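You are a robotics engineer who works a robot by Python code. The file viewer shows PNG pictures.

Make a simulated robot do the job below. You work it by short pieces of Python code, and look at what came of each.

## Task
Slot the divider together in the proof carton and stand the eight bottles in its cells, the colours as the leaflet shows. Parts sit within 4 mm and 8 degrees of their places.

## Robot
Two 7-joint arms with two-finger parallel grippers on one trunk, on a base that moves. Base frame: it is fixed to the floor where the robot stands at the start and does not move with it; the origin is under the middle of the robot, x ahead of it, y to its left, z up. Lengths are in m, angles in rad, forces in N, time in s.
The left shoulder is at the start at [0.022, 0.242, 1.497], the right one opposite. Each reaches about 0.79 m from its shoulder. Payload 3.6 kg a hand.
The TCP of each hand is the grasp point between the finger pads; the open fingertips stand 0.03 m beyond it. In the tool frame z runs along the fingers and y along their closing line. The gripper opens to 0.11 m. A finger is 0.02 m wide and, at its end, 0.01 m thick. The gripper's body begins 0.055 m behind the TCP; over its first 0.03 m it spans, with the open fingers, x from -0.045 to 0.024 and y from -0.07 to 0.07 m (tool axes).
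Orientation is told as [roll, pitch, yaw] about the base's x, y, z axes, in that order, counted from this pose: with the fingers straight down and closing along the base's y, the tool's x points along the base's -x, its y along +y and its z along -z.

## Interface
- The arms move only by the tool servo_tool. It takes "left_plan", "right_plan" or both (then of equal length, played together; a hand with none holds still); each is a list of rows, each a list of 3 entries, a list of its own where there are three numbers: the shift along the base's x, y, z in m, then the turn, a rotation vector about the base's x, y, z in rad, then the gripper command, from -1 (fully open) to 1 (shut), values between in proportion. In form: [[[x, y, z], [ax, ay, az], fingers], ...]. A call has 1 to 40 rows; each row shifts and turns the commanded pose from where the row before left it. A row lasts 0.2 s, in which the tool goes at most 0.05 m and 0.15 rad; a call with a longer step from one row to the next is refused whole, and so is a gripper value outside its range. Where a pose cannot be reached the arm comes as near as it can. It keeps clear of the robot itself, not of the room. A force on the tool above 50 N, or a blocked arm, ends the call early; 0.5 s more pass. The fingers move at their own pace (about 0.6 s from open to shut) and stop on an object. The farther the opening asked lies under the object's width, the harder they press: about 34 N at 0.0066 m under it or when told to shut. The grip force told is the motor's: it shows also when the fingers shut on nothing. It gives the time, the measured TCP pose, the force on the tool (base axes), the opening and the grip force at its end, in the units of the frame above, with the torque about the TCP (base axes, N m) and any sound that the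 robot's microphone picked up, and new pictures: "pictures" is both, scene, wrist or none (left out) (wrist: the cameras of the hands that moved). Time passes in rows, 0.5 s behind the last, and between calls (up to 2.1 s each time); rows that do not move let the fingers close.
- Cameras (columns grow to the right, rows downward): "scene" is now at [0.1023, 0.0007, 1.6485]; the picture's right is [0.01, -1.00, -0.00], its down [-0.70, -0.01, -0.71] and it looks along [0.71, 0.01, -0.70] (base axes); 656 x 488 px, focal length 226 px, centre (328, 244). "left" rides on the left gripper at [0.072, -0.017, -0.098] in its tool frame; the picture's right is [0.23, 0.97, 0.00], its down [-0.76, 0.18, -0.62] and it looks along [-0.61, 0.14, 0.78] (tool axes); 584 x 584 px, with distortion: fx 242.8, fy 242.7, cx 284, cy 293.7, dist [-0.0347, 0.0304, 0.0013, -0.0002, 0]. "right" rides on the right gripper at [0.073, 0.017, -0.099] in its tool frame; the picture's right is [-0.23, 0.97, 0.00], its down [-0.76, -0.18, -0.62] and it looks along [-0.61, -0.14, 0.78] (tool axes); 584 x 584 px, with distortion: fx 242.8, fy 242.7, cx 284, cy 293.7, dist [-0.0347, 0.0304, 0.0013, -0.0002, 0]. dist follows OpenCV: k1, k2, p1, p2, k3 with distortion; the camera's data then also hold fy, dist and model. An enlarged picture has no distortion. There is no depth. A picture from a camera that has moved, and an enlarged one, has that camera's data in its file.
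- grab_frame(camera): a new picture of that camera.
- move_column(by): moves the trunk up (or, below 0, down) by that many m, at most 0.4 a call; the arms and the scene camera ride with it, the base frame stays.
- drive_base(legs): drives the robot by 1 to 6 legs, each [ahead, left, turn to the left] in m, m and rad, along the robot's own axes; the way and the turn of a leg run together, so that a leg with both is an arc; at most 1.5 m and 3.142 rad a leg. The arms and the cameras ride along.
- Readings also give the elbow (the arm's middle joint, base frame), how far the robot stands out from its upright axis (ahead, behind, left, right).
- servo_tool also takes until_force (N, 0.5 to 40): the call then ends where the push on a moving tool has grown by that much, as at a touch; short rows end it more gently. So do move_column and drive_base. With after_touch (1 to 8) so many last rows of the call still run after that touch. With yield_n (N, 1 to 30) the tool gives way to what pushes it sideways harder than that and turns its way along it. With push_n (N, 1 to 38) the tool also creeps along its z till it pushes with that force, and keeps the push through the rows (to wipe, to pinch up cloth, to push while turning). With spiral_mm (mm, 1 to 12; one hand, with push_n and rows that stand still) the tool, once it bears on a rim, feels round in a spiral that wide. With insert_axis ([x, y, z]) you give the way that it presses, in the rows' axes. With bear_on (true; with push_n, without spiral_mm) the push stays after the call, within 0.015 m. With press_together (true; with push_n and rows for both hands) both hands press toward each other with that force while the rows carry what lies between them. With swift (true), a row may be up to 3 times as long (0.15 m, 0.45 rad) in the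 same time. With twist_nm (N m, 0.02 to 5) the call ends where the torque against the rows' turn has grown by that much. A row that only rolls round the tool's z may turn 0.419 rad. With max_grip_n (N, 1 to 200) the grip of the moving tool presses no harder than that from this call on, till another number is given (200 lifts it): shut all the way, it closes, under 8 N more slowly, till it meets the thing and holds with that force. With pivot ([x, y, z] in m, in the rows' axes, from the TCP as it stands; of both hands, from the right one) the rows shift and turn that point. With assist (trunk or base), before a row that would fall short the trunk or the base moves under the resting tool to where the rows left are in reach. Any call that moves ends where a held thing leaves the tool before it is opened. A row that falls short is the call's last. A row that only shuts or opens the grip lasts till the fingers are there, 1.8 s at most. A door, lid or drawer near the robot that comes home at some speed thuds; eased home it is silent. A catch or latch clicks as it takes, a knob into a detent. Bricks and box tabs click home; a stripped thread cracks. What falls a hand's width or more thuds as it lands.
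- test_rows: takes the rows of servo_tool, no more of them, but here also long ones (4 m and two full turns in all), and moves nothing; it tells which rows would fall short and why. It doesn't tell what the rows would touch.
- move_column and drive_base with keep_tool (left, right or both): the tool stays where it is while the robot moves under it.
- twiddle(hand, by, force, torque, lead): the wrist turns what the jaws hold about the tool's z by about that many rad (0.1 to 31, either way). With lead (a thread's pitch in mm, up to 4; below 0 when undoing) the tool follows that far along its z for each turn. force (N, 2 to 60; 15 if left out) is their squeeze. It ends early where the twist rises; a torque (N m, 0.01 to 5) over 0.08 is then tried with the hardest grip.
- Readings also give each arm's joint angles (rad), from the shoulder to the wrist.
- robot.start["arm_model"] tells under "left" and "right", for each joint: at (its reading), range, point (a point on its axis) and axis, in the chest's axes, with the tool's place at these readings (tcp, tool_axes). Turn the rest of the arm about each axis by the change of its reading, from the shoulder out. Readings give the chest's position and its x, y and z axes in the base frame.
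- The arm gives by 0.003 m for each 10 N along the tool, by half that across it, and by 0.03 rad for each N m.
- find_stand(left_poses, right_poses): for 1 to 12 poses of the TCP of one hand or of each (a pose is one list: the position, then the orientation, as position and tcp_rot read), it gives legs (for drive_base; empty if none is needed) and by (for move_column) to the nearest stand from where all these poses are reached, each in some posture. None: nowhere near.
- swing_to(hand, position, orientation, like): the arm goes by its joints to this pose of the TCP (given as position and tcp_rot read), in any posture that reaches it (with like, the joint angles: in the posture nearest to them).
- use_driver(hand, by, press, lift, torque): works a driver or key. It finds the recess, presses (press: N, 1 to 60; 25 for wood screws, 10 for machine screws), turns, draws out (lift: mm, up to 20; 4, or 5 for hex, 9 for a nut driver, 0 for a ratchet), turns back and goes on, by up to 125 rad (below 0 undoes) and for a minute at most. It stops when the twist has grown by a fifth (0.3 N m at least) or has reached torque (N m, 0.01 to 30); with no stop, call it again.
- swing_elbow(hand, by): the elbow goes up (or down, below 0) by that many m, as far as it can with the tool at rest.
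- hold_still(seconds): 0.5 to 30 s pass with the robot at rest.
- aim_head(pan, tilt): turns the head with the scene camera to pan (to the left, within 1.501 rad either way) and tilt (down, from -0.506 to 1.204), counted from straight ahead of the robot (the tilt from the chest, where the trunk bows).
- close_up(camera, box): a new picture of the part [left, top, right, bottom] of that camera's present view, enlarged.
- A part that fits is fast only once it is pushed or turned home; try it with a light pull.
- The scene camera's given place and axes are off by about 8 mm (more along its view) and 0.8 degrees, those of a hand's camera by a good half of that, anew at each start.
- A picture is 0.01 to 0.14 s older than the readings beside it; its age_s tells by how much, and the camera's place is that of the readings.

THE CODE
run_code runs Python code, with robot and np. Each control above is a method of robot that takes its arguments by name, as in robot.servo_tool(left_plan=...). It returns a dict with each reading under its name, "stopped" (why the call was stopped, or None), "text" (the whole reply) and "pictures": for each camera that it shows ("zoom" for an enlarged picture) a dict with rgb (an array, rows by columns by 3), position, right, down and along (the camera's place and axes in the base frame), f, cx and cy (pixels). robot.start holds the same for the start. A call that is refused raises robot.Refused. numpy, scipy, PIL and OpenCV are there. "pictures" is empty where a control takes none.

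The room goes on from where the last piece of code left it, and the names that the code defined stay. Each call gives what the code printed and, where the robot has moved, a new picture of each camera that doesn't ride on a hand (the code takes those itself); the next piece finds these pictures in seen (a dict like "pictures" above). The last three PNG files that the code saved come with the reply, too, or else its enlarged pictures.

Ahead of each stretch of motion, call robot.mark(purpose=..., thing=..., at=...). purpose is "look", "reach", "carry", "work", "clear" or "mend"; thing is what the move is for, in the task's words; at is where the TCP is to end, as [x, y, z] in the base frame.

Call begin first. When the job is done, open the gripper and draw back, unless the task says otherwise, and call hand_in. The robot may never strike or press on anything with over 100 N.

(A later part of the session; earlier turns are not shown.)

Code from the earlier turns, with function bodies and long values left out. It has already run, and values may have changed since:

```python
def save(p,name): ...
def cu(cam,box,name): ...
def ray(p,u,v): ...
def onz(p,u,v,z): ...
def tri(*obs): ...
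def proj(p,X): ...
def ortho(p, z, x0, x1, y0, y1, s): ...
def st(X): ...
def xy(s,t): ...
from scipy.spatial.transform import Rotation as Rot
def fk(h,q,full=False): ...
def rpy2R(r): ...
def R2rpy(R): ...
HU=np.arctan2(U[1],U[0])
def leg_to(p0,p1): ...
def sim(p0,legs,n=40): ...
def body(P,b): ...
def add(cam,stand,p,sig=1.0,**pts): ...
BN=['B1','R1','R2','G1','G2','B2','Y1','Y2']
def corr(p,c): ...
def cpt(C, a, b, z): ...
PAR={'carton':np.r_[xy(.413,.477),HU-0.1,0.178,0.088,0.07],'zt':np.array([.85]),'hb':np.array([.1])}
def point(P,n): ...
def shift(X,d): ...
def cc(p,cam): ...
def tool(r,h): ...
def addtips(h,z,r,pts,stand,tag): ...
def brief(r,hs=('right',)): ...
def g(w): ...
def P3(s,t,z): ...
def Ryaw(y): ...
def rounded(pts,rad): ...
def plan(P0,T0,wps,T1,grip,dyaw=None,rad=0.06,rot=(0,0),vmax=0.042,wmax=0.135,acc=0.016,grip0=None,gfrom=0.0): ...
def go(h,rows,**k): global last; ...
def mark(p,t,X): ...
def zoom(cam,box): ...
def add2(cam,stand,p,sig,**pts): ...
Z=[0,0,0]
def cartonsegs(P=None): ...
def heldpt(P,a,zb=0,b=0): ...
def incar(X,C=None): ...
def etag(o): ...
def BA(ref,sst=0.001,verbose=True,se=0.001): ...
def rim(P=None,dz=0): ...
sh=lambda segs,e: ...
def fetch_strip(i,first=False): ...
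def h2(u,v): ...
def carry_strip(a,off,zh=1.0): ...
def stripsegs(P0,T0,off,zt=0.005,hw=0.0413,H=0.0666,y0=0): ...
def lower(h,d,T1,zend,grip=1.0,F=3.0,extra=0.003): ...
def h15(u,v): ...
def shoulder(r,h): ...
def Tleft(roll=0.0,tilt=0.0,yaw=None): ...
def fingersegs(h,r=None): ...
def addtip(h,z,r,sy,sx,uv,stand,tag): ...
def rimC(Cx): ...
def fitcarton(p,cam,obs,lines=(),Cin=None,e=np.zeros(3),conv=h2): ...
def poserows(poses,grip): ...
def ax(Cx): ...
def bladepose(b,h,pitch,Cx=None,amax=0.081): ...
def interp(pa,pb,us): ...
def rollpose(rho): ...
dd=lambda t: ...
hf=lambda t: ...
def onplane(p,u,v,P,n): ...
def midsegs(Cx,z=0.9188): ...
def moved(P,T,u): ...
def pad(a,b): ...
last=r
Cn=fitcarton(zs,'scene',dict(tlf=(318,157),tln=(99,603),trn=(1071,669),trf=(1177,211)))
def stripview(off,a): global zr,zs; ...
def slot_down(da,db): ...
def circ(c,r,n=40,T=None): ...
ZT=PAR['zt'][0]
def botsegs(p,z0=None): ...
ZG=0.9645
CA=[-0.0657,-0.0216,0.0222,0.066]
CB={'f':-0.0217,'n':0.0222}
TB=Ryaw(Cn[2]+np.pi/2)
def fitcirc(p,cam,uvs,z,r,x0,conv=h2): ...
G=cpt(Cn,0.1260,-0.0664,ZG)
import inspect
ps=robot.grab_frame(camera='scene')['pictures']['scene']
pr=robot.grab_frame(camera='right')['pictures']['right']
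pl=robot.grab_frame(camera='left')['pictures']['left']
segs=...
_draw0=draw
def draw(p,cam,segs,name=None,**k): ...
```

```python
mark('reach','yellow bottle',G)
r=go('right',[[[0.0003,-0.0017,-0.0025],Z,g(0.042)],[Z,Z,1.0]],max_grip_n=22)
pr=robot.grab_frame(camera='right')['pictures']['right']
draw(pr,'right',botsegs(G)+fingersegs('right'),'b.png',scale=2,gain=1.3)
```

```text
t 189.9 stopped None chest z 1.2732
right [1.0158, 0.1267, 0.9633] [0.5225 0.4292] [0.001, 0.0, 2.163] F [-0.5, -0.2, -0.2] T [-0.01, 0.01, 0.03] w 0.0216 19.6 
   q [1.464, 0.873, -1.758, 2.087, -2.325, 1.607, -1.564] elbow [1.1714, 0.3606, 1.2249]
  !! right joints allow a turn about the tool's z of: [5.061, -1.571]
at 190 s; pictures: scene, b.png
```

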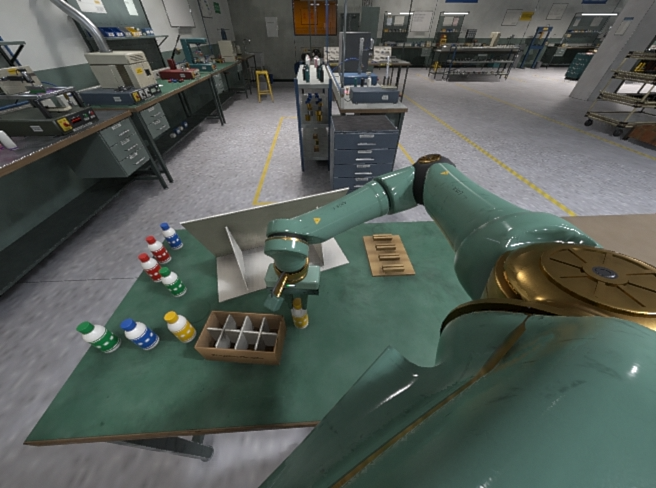

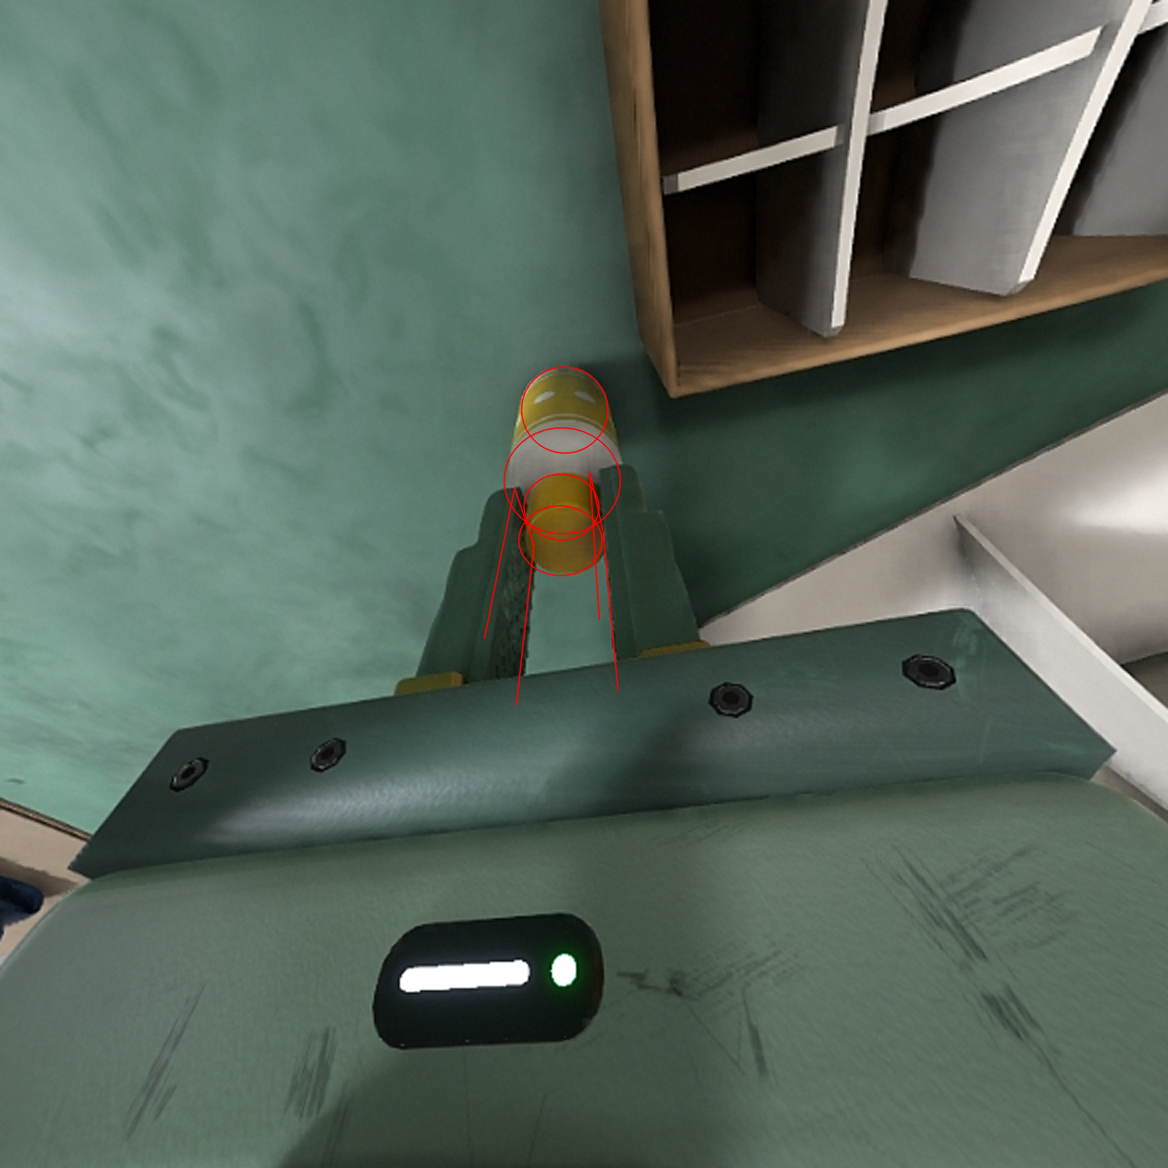

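```python
P,T=tool(last,'right'); HB=P[2]-ZT
H=cpt(Cn,CA[2],CB['f'],ZT+HB+0.079)
rows=plan(P,T,[np.r_[P[:2],1.068],np.r_[H[:2],1.062],H],TB,1.0,rad=0.025,vmax=0.034,acc=0.012)
print(len(rows)); t=robot.test_rows(right_plan=rows); print(t['text'][:300])
mark('carry','yellow bottle',cpt(Cn,CA[2],CB['f'],0.968))
r=go('right',rows)
def cellsegs(Cx,a,b,z=0.918,h=0.02035):
    c=[cpt(Cx,a+i*h,b+j*h,z) for i,j in ((-1,-1),(1,-1),(1,1),(-1,1))]; return [(c[i],c[(i+1)%4]) for i in range(4)]
def heldsegs(h,HB):
    P,T=tool(last,h); return circ(P+T[:,2]*HB,.0188,T=T)+circ(P+T[:,2]*(HB-0.066),.0188,T=T)
pr=robot.grab_frame(camera='right')['pictures']['right']
z=zoom('right',[190,110,390,310])
sg=rimC(Cn)+cellsegs(Cn,CA[2],CB['f'])+heldsegs('right',HB)
draw(z,'right',sg,'b.png',scale=2,gain=1.4)
z2=zoom('scene',[190,270,310,370]); draw(z2,'scene',sg,'a.png',scale=2,gain=1.2)
print(incar(tool(last,'right')[0],Cn))
```

```text
10
every row is in reach
t 192.3 stopped None chest z 1.2732
right [0.9537, 0.03, 1.0418] [0.412  0.4607] [-0.001, 0.0, 2.162] F [-0.5, -0.2, -1.2] T [0.03, -0.02, -0.01] w 0.0216 20.3 
   q [1.625, 0.529, -1.663, 1.878, -2.18, 1.78, -1.541] elbow [1.091, 0.2834, 1.2626]
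  !! right joints allow a turn about the tool's z of: [4.887, -1.571]
[ 0.0208 -0.0204  1.0418]
at 192 s; pictures: scene, b.png, a.png
```

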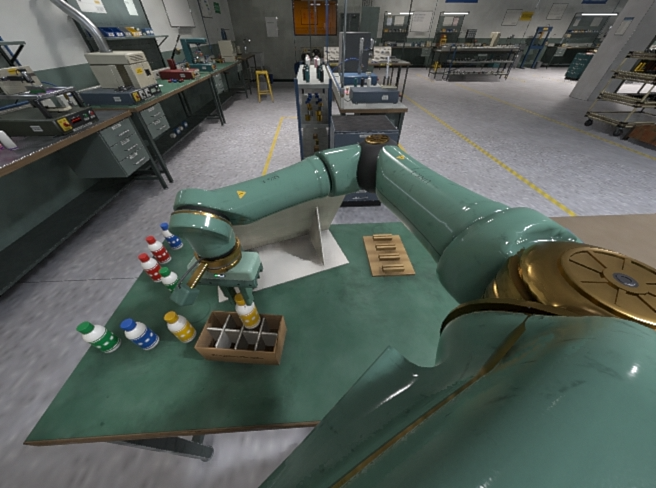

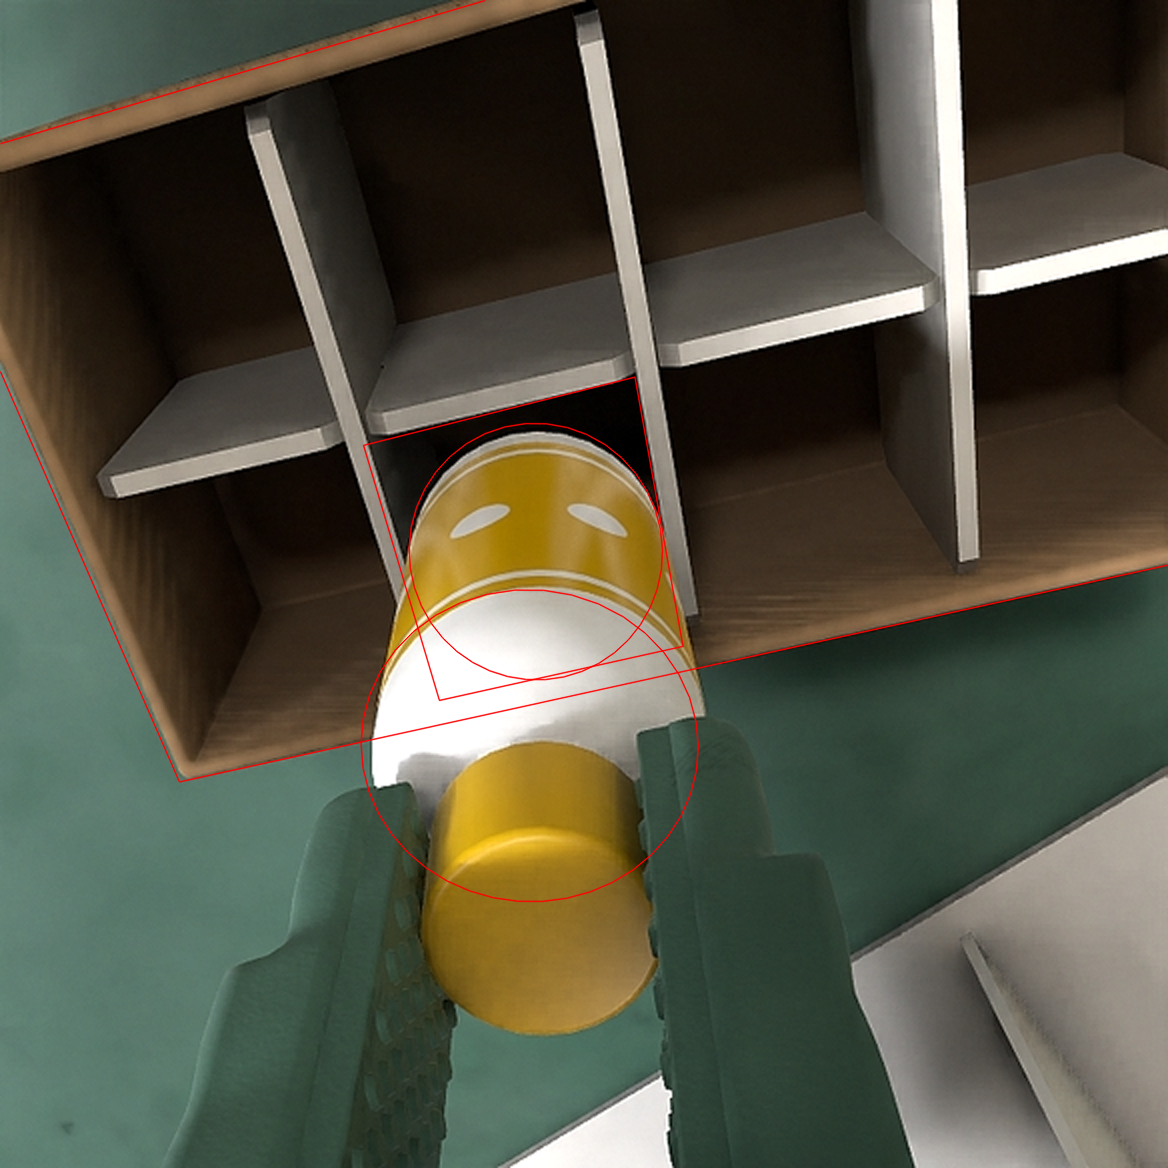

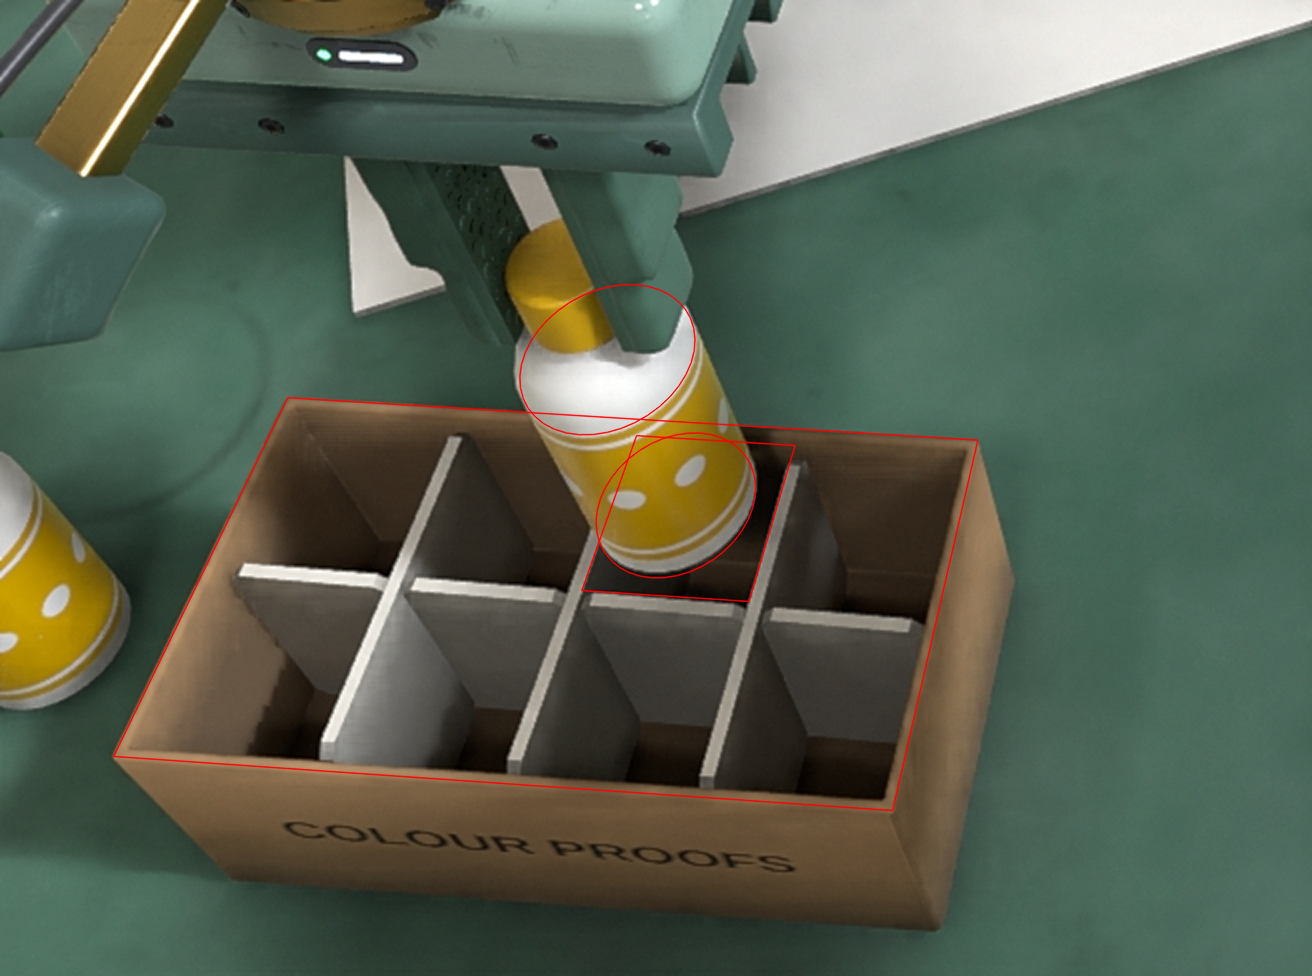

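```python
def lower(h,da,db,zend,uf=4):
    P,T=tool(last,h); d=cpt(Cn,da,db,0)-cpt(Cn,0,0,0)
    D=P[2]-zend
    rows=[[[d[0],d[1],-0.002],Z,1.0],[[0,0,-0.003],Z,1.0]]
    rest=D-0.005-0.004; n=int(np.ceil(rest/0.005))
    rows+=[[[0,0,-rest/n],Z,1.0]]*n+[[[0,0,-0.002],Z,1.0]]+[[[0,0,-0.001],Z,1.0]]*2
    r=go(h,rows,until_force=uf); print('incar',incar(tool(last,h)[0],Cn)); return r
r=lower('right',0.0017,-0.0004,ZT+0.0045+HB-0.0005)
z=zoom('right',[190,110,390,310])
sg=rimC(Cn)+cellsegs(Cn,CA[2],CB['f'])
draw(z,'right',sg,'b.png',scale=1.5,gain=1.4)
z2=zoom('scene',[190,270,310,370]); draw(z2,'scene',sg,'a.png',scale=1.5,gain=1.2)
```

```text
t 196.5 stopped None chest z 1.2732
right [0.9555, 0.033, 0.9672] [0.4153 0.4596] [-0.001, 0.0, 2.162] F [0.9, 0.4, 0.0] T [-0.02, -0.03, -0.03] w 0.0216 19.5 
   q [1.484, 0.515, -1.73, 1.82, -2.271, 1.644, -1.496] elbow [1.0932, 0.2785, 1.2159]
  !! right joints allow a turn about the tool's z of: [4.887, -1.571]
incar [ 0.024  -0.0219  0.9672]
at 197 s; pictures: scene, b.png, a.png
```

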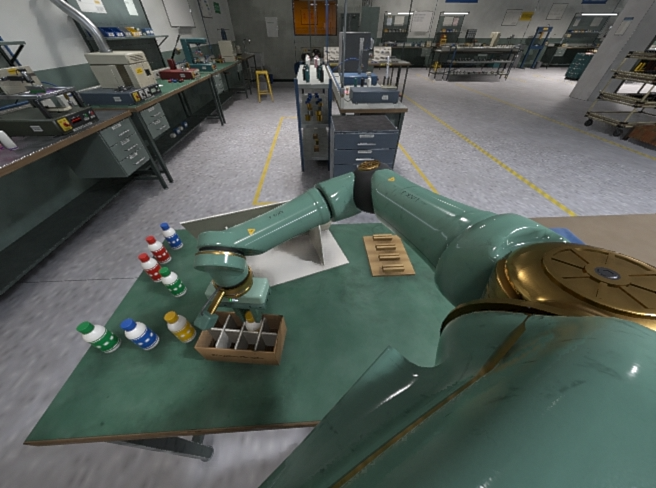

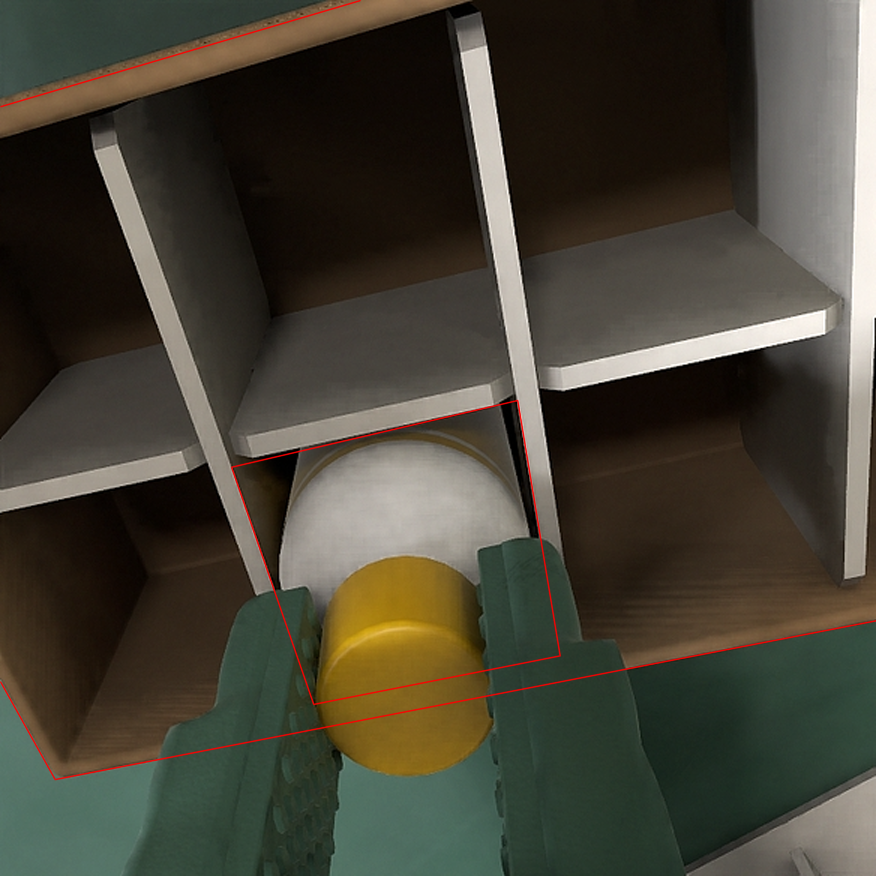

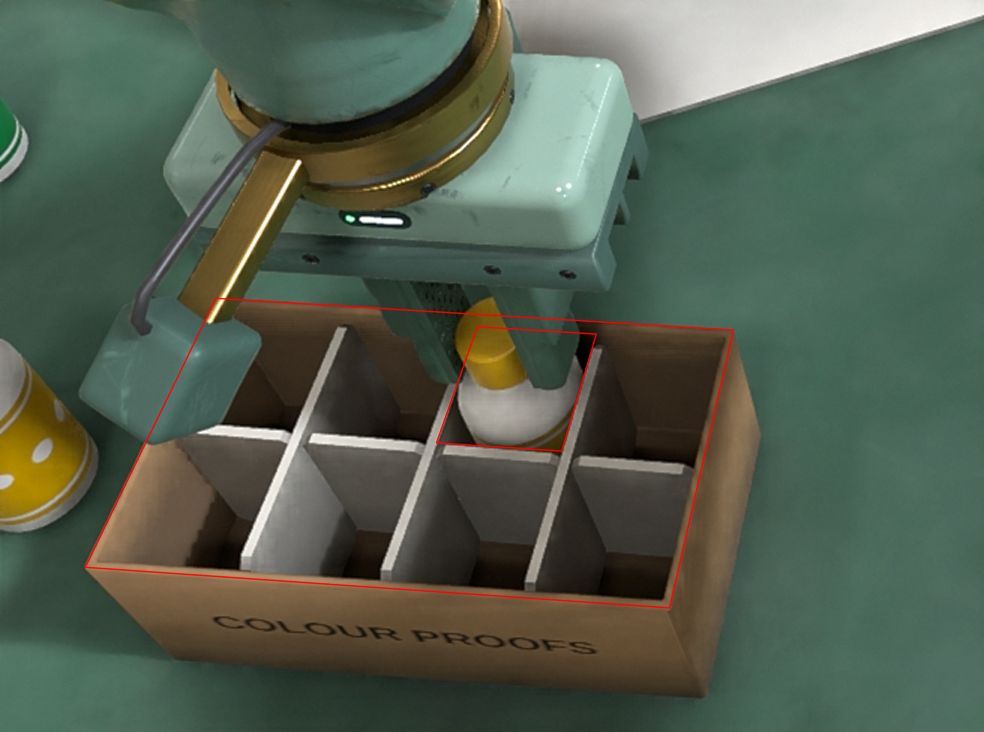

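```python
r=go('right',[[[0,0,-0.0008],Z,1.0]]*4,until_force=2.5)
```

```text
t 197.9 stopped stopped in row 4 (right hand): the force on the tool changed by as much as was asked; the commanded pose now lies on the row's line, as far along as the tool got chest z 1.2732
right [0.9535, 0.0333, 0.9678] [0.414 0.458] [-0.001, 0.0, 2.162] F [0.4, 0.6, 1.4] T [0.04, 0.01, 0.03] w 0.0216 20.5 
   q [1.484, 0.513, -1.73, 1.817, -2.271, 1.644, -1.497] elbow [1.0943, 0.2806, 1.2205]
  !! right joints allow a turn about the tool's z of: [4.887, -1.745]
  !! stopped in row 4 (right hand): the force on the tool changed by as much as was asked; the commanded pose now lies on the row's line, as far along as the tool got
at 198 s; pictures: scene
```

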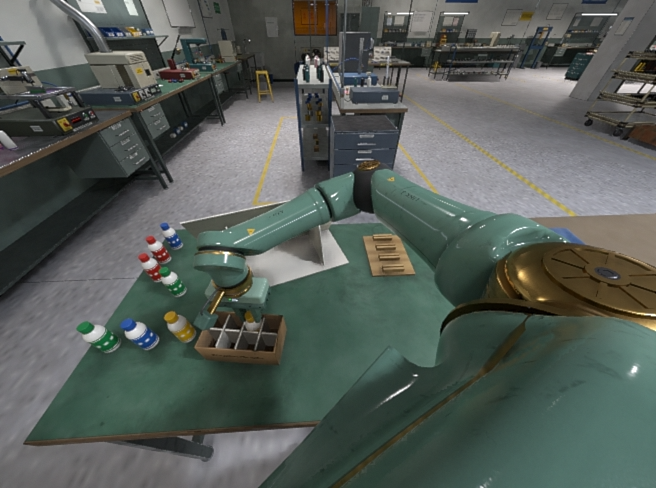

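```python
P,T=tool(last,'right')
E=P3(0.60,0.455,1.06)
rows=[[Z,Z,g(0.034)]]+plan(P,T,[np.r_[P[:2],1.045],E],T,g(0.034),rad=0.04)
t=robot.test_rows(right_plan=rows); print(t['text'][:300])
mark('clear','yellow bottle',E)
r=go('right',rows)
z2=zoom('scene',[190,270,310,370]); draw(z2,'scene',rimC(Cn)+botsegs(cpt(Cn,CA[2],CB['f'],0),ZT+0.004)[:80],'a.png',scale=1.5,gain=1.2)
p0=np.array(last['robot x, y, heading']); p1=np.r_[xy(0.376,0.853),HU+np.pi/2-np.radians(12)]
print(p0,p1,leg_to(p0,p1))
```

```text
every row is in reach
t 200.5 stopped None chest z 1.2732
right [1.0914, 0.158, 1.0599] [0.5999 0.4557] [0.0, 0.0, 2.162] F [-0.3, 0.4, 0.7] T [0.05, 0.02, 0.03] w 0.0338 0.1 
   q [1.714, 1.164, -1.731, 2.442, -2.194, 1.791, -1.621] elbow [1.2488, 0.401, 1.278]
  !! right joints allow a turn about the tool's z of: [5.236, -1.396]
[ 1.3517 -0.1444  2.962 ] [ 1.1862 -0.2881  2.0841] [0.05324438825944697, 0.2200255522297341, -0.8779373071654866]
at 201 s; pictures: scene, a.png
```

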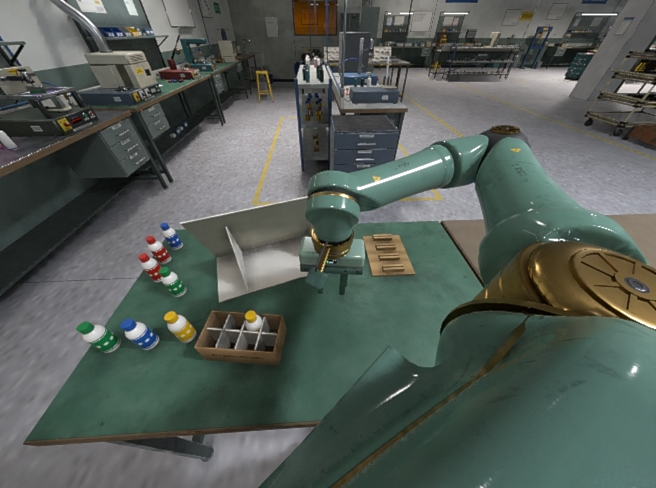

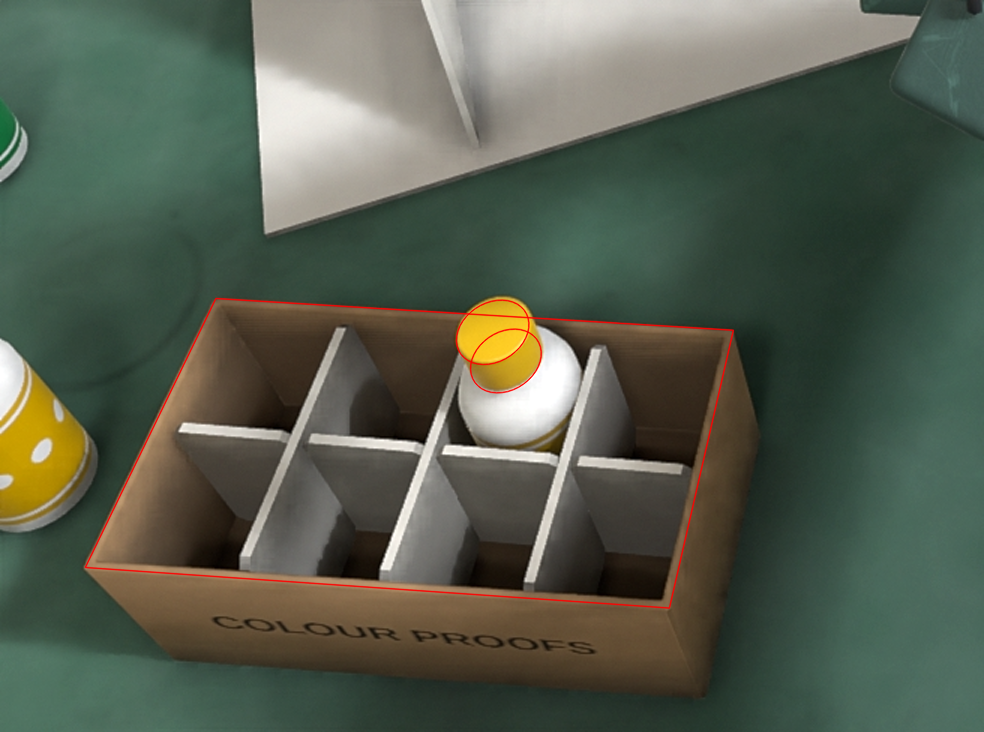

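```python
leg=leg_to(p0,p1)
def tobody(p,X): c,s=np.cos(p[2]),np.sin(p[2]); d=np.array(X[:2])-p[:2]; return np.array([c*d[0]+s*d[1],-s*d[0]+c*d[1]])
bl,br=tobody(p0,last['left_position']),tobody(p0,last['right_position'])
p=p0.copy()
for i in range(101):
    if i%25==0: print(st(p),st(body(p,bl)),st(body(p,br)))
    p=np.r_[body(p,np.array(leg[:2])/100),p[2]+leg[2]/100]
mark('reach','blue bottle',np.r_[PAR['B1'],ZG])
r=robot.drive_base(legs=[leg]); last=r; brief(r,('left','right')); print(r['robot x, y, heading'],st(r['robot x, y, heading']))
r=robot.aim_head(pan=0.45,tilt=0.8); last=r
ps=r['pictures']['scene']
segs=rimC(Cn)+midsegs(Cn)
for n in BN:
    if n!='Y2': segs+=botsegs(PAR[n])
draw(ps,'scene',segs,'a.png',scale=2)
```

```text
[0.5951 0.8547] [0.0697 0.7466] [0.5999 0.4557]
[0.5416 0.8728] [0.0523 0.6529] [0.6332 0.4844]
[0.4855 0.8787] [0.0558 0.5576] [0.6594 0.5196]
[0.4294 0.8724] [0.0799 0.4654] [0.6773 0.5597]
[0.376  0.8539] [0.1235 0.3806] [0.686  0.6028]
t 203.3 stopped None chest z 1.2727
left [0.6851, -0.1024, 1.0557] [0.123  0.3823] [-0.006, 0.003, 2.169] F [0.0, -0.3, 1.0] T [0.0, 0.0, -0.01] w 0.0438 0.1 
   q [1.567, 1.216, -1.553, 1.981, 2.108, -1.843, 1.428] elbow [0.6422, -0.3889, 1.2592]
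right [1.2524, 0.1047, 1.0594] [0.6854 0.6022] [-0.002, 0.001, 1.29] F [1.0, -0.6, -0.5] T [0.0, 0.01, 0.02] w 0.0338 0.0 
   q [1.714, 1.162, -1.731, 2.44, -2.194, 1.792, -1.621] elbow [1.5395, 0.1396, 1.2765]
[1.1877, -0.2874, 2.09] [0.3776 0.8535]
at 205 s; pictures: scene, a.png
```

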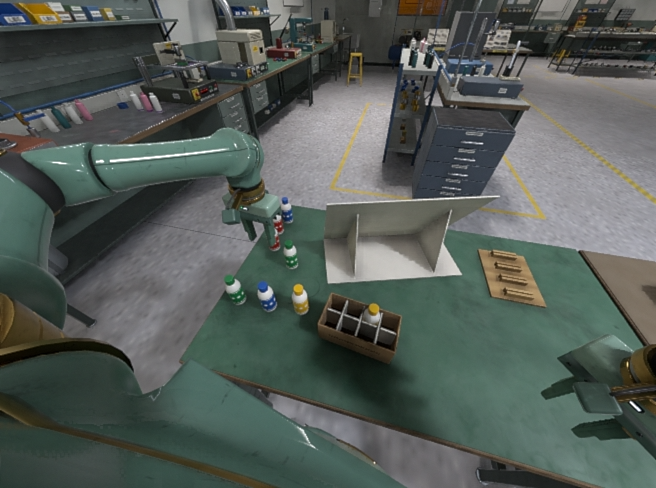

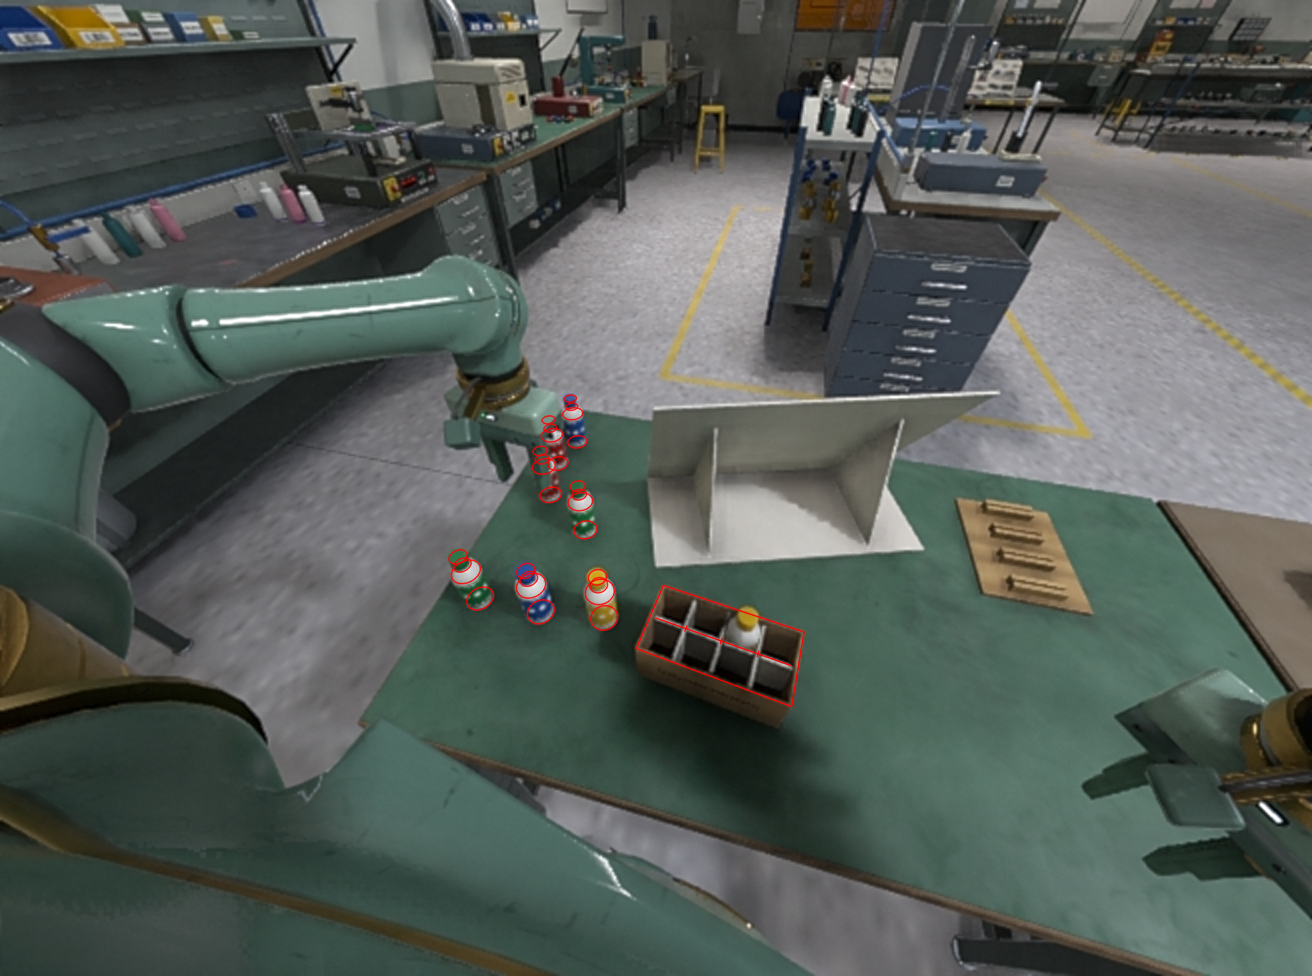

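```python
pl=robot.grab_frame(camera='left')['pictures']['left']
draw(pl,'left',segs,'b.png',scale=2)
z2=zoom('scene',[210,190,420,370]); draw(z2,'scene',segs,'a.png',scale=2,gain=1.2)
print(st(shoulder(last,'left')),shoulder(last,'left'))
P,T=tool(last,'left')
def Tb(tilt,yaw): return Tleft(0,np.radians(tilt),yaw)
def direct(P,T,X,TX,gr=-0.0): return [[(np.array(X)-P).tolist(),Rot.from_matrix(TX@T.T).as_rotvec().tolist(),gr]]
def graspP(p,T,zc=0.9425,d=0.022): return np.r_[p[:2],zc]-T[:,2]*d
for n,tl,yw in [('G1',0,2.16),('G1',0,1.85),('R2',0,2.3),('R1',0,2.35),('R1',8,2.35),('R1',14,2.35),('B1',15,2.4),('B1',20,2.4),('B1',25,2.4)]:
    TX=Tb(tl,yw); X=graspP(PAR[n],TX)
    print(n,tl,yw,robot.test_rows(left_plan=direct(P,T,X+[0,0,.1],TX)+[[[0,0,-.1],Z,0]])['text'][:200])
```

```text
[0.1505 0.758 ] [ 0.9543 -0.366   1.2713]
G1 0 2.16 every row is in reach
G1 0 1.85 every row is in reach
R2 0 2.3 every row is in reach
R1 0 2.35 left hand would fall short: row 2 (row 2: the arm is stretched; short by 0.025 m and 0.0 rad; the last pose is in reach with the trunk moved by -0.15 m; with assist the robot looks for a place from wh
R1 8 2.35 every row is in reach
R1 14 2.35 every row is in reach
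B1 15 2.4 left hand would fall short: row 1, 2 (row 1: the arm is stretched; short by 0.006 m and 0.0 rad; the last pose is in reach with the trunk moved by -0.05 m; with assist the robot looks for a place from
B1 20 2.4 every row is in reach
B1 25 2.4 every row is in reach
at 205 s; pictures: scene, b.png, a.png
```

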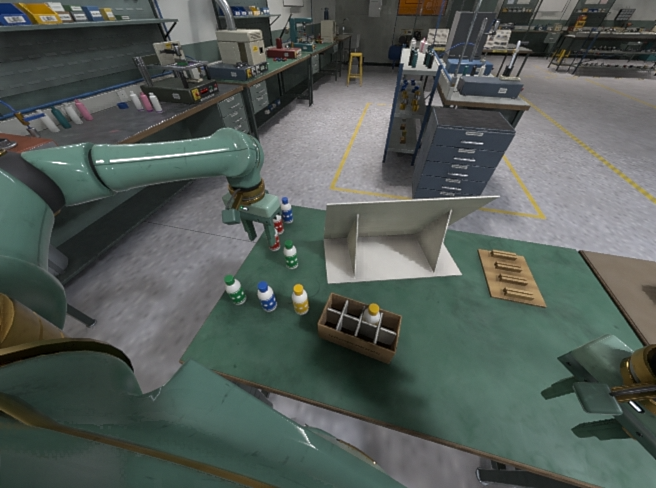

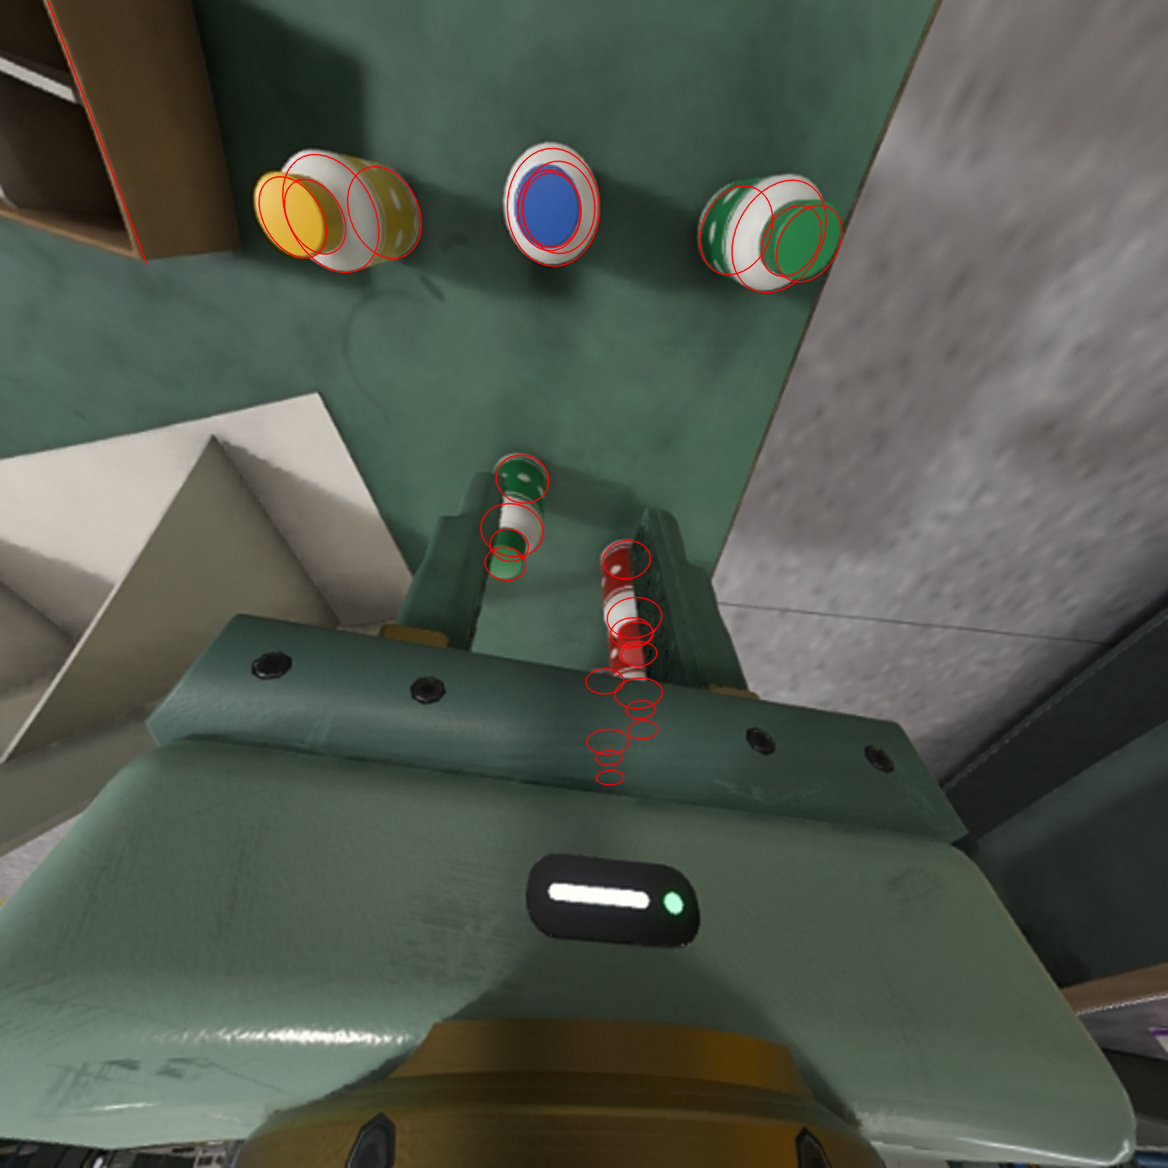

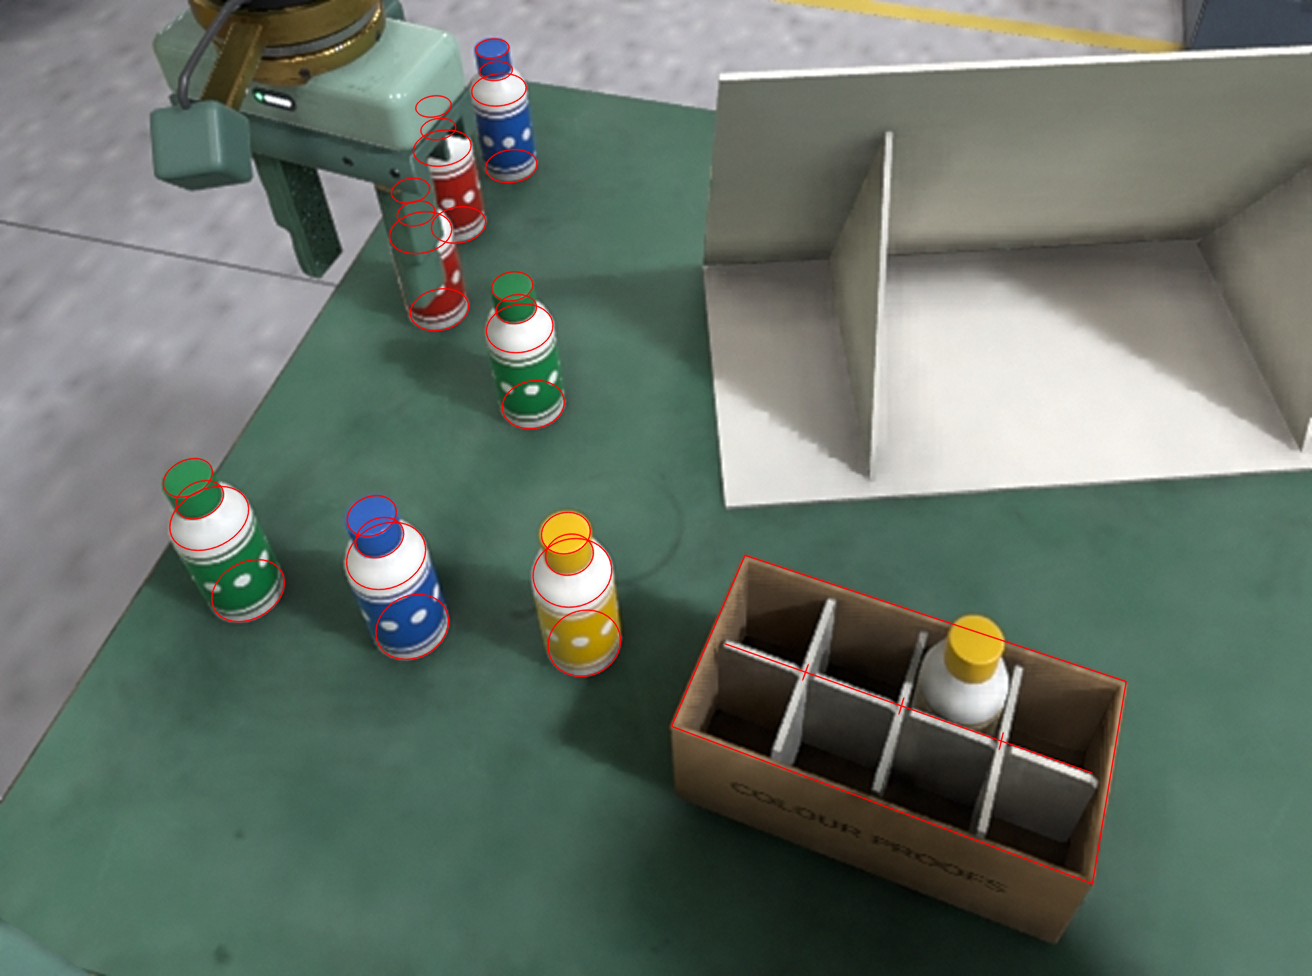

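```python
def reachrows(n,TX,pre=(),w=0.044,release=None,back=0.07):
    P,T=tool(last,'left'); X=graspP(PAR[n],TX)
    up=-TX[:,2]
    rows=[]
    if release: rows=[[Z,Z,g(release)]]
    rows+=plan(P,T,list(pre)+[X+up*back,X+up*0.012],TX,g(w),rad=0.035,rot=(0.035 if release else 0,0.04),vmax=0.04,acc=0.013,grip0=g(release) if release else None,gfrom=0.045)
    # last 12 mm slowly and straight
    l=rows.pop(); d=np.array(l[0])-up*0.012
    rows+=[[(d*k).tolist(),Z,g(w)] for k in (0.55,0.32,0.13)]
    return rows,X
def showgrip(n):
    P,T=tool(last,'left'); X=graspP(PAR[n],T); print('err tool axes',(T.T@(P-X)).round(4))
    z=zoom('left',[184,150,384,350]); draw(z,'left',botsegs(PAR[n])+fingersegs('left'),'b.png',scale=1.5,gain=1.3)
rows,X=reachrows('G1',Tb(0,2.0))
print(np.round([r_[0] for r_ in rows],3)); print(robot.test_rows(left_plan=rows)['text'][:200])
mark('reach','green bottle',X)
r=go('left',rows); showgrip('G1')
```

```text
[[-0.002  0.005 -0.002]
 [-0.005  0.015 -0.004]
 [-0.009  0.024 -0.007]
 [-0.01   0.026 -0.019]
 [-0.002  0.006 -0.026]
 [ 0.     0.    -0.016]
 [ 0.     0.    -0.01 ]
 [ 0.     0.    -0.006]
 [ 0.     0.    -0.002]]
every row is in reach
t 207.1 stopped None chest z 1.2729
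left [0.6564, -0.0277, 0.963] [0.1509 0.3073] [0.002, 0.0, 2.005] F [0.2, 0.3, 0.1] T [-0.01, 0.0, -0.03] w 0.0438 0.0 
   q [1.36, 0.942, -1.524, 1.569, 1.894, -1.655, 1.052] elbow [0.6499, -0.3112, 1.2127]
  !! left joints allow a turn about the tool's z of: [4.014, -1.92]
err tool axes [ 0.0019 -0.0009  0.0015]
at 207 s; pictures: scene, b.png
```

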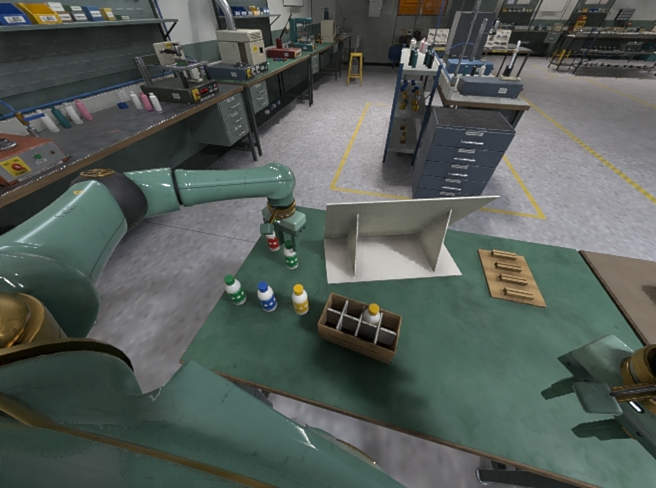

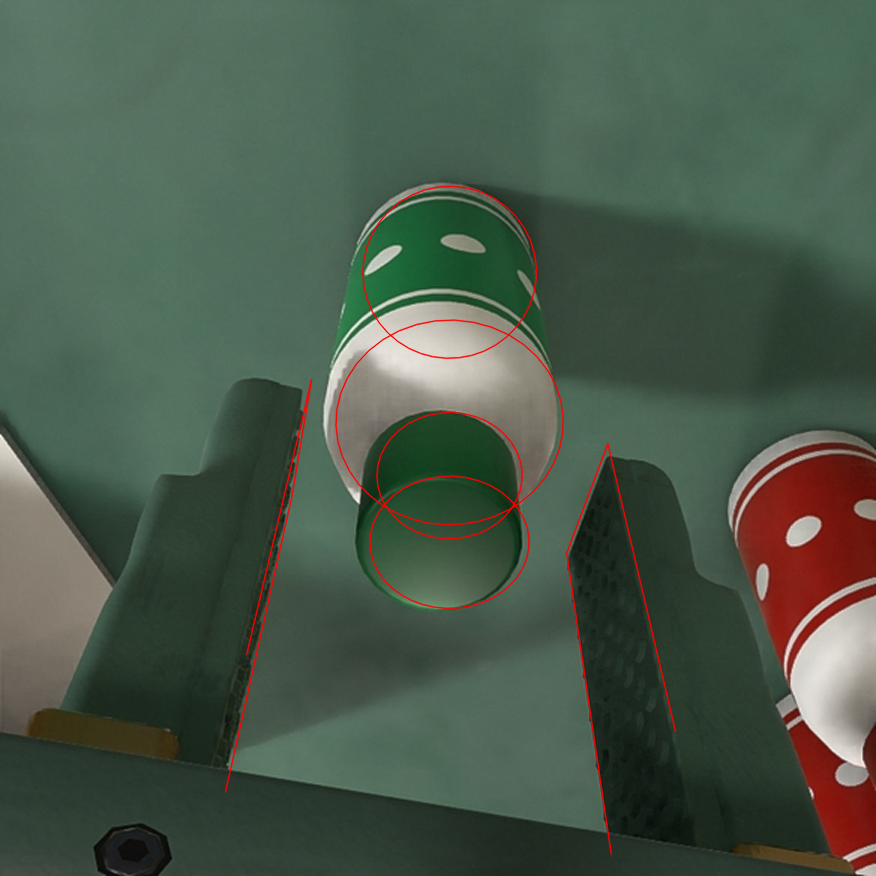

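```python
FL=ZT+0.004
def closecarry(n,thing,i,row,yaw,via=(),zc=0.975,test=False,dx=0.0):
    global Bt,At,cell
    P,T=tool(last,'left'); B=np.r_[PAR[n],ZT]
    Bt=T.T@(B-P); Bt[1]=0; Bt[0]+=dx; At=T.T@np.array([0,0,1.]); At[1]=0; At/=np.linalg.norm(At); cell=(CA[i],CB[row])
    tilt=np.degrees(np.arctan2(-At[0],-At[2])); T1=Tb(tilt,yaw); assert (T1@At)[2]>0.99999,(T1@At)
    H=cpt(Cn,*cell,0.9275)-T1@Bt; hz=P[2]-ZT
    wps=[np.r_[P[:2],zc+hz]]+[P3(s,t,zc+hz) for s,t in via]+[np.r_[H[:2],zc+hz],H+[0,0,0.008]]
    rows=plan(P,T,wps,T1,1.0,rad=0.03,rot=(0.03,0.04),vmax=0.04,acc=0.013)
    l=rows.pop(); d=np.array(l[0])-[0,0,0.008]; rows+=[[(d*k).tolist(),Z,1.0] for k in (0.7,0.3)]
    t=robot.test_rows(left_plan=rows+[[[0,0,-.076],Z,1.0]])['text']; print(len(rows),'tilt',round(tilt,1),t[:300])
    if test or not t.startswith('every'): return rows
    r=go('left',[[Z,Z,1.0]],max_grip_n=22)
    assert 0.019<r['left_width']<0.024
    mark('carry',thing,H-[0,0,0.0755])
    go('left',rows); showhover()
def heldb():
    P,T=tool(last,'left'); return P+T@Bt,T@At
def showhover():
    B,A=heldb(); print('base in carton',incar(B,Cn).round(4),'cell',cell,'axis',A.round(3))
    sg=rimC(Cn)+cellsegs(Cn,*cell)+circ(B,.0188)+circ(B+A*0.1015,.0114)
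    pl=robot.grab_frame(camera='left')['pictures']['left']; u,v=proj(cc(pl,'left'),B)[0]
    z=zoom('left',[int(u-80),int(v-70),int(u+80),int(v+90)]); draw(z,'left',sg,'b.png',scale=2,gain=1.4)
    ps=robot.grab_frame(camera='scene')['pictures']['scene']; u,v=proj(cc(ps,'scene'),cpt(Cn,0,0,0.93))[0]
    z2=zoom('scene',[int(u-60),int(v-50),int(u+60),int(v+40)]); draw(z2,'scene',sg,'a.png',scale=1.5,gain=1.2)
    global ZH,ZS; ZH,ZS=z,z2
closecarry('G1','green bottle',1,'f',Cn[2]+np.pi/2,via=[(0.215,0.385)])
```

```text
15 tilt -0.0 every row is in reach
t 208.4 stopped None chest z 1.2729
left [0.6565, -0.0277, 0.963] [0.1509 0.3074] [0.003, 0.002, 2.005] F [0.1, -0.1, 2.3] T [0.01, 0.0, 0.02] w 0.0217 20.4 
   q [1.36, 0.941, -1.524, 1.567, 1.895, -1.658, 1.052] elbow [0.6539, -0.3088, 1.2132]
  !! left_mean force: [-0.08, -0.08, 0.37]
  !! right_mean force: [-0.05, 0.1, -0.21]
  !! left joints allow a turn about the tool's z of: [4.014, -1.92]
t 211.7 stopped None chest z 1.2729
left [0.9179, 0.0044, 1.0426] [0.3682 0.4562] [-0.002, 0.003, 2.157] F [0.3, 0.4, -0.2] T [0.01, -0.01, -0.01] w 0.0217 19.5 
   q [1.648, 0.517, -1.691, 1.993, 2.061, -1.758, 2.087] elbow [0.7009, -0.1826, 1.2653]
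  !! left joints allow a turn about the tool's z of: [5.585, -1.571]
base in carton [-0.023  -0.0206  0.9277] cell (-0.0216, -0.0217) axis [-0.003  0.001  1.   ]
at 212 s; pictures: scene, b.png, a.png
```

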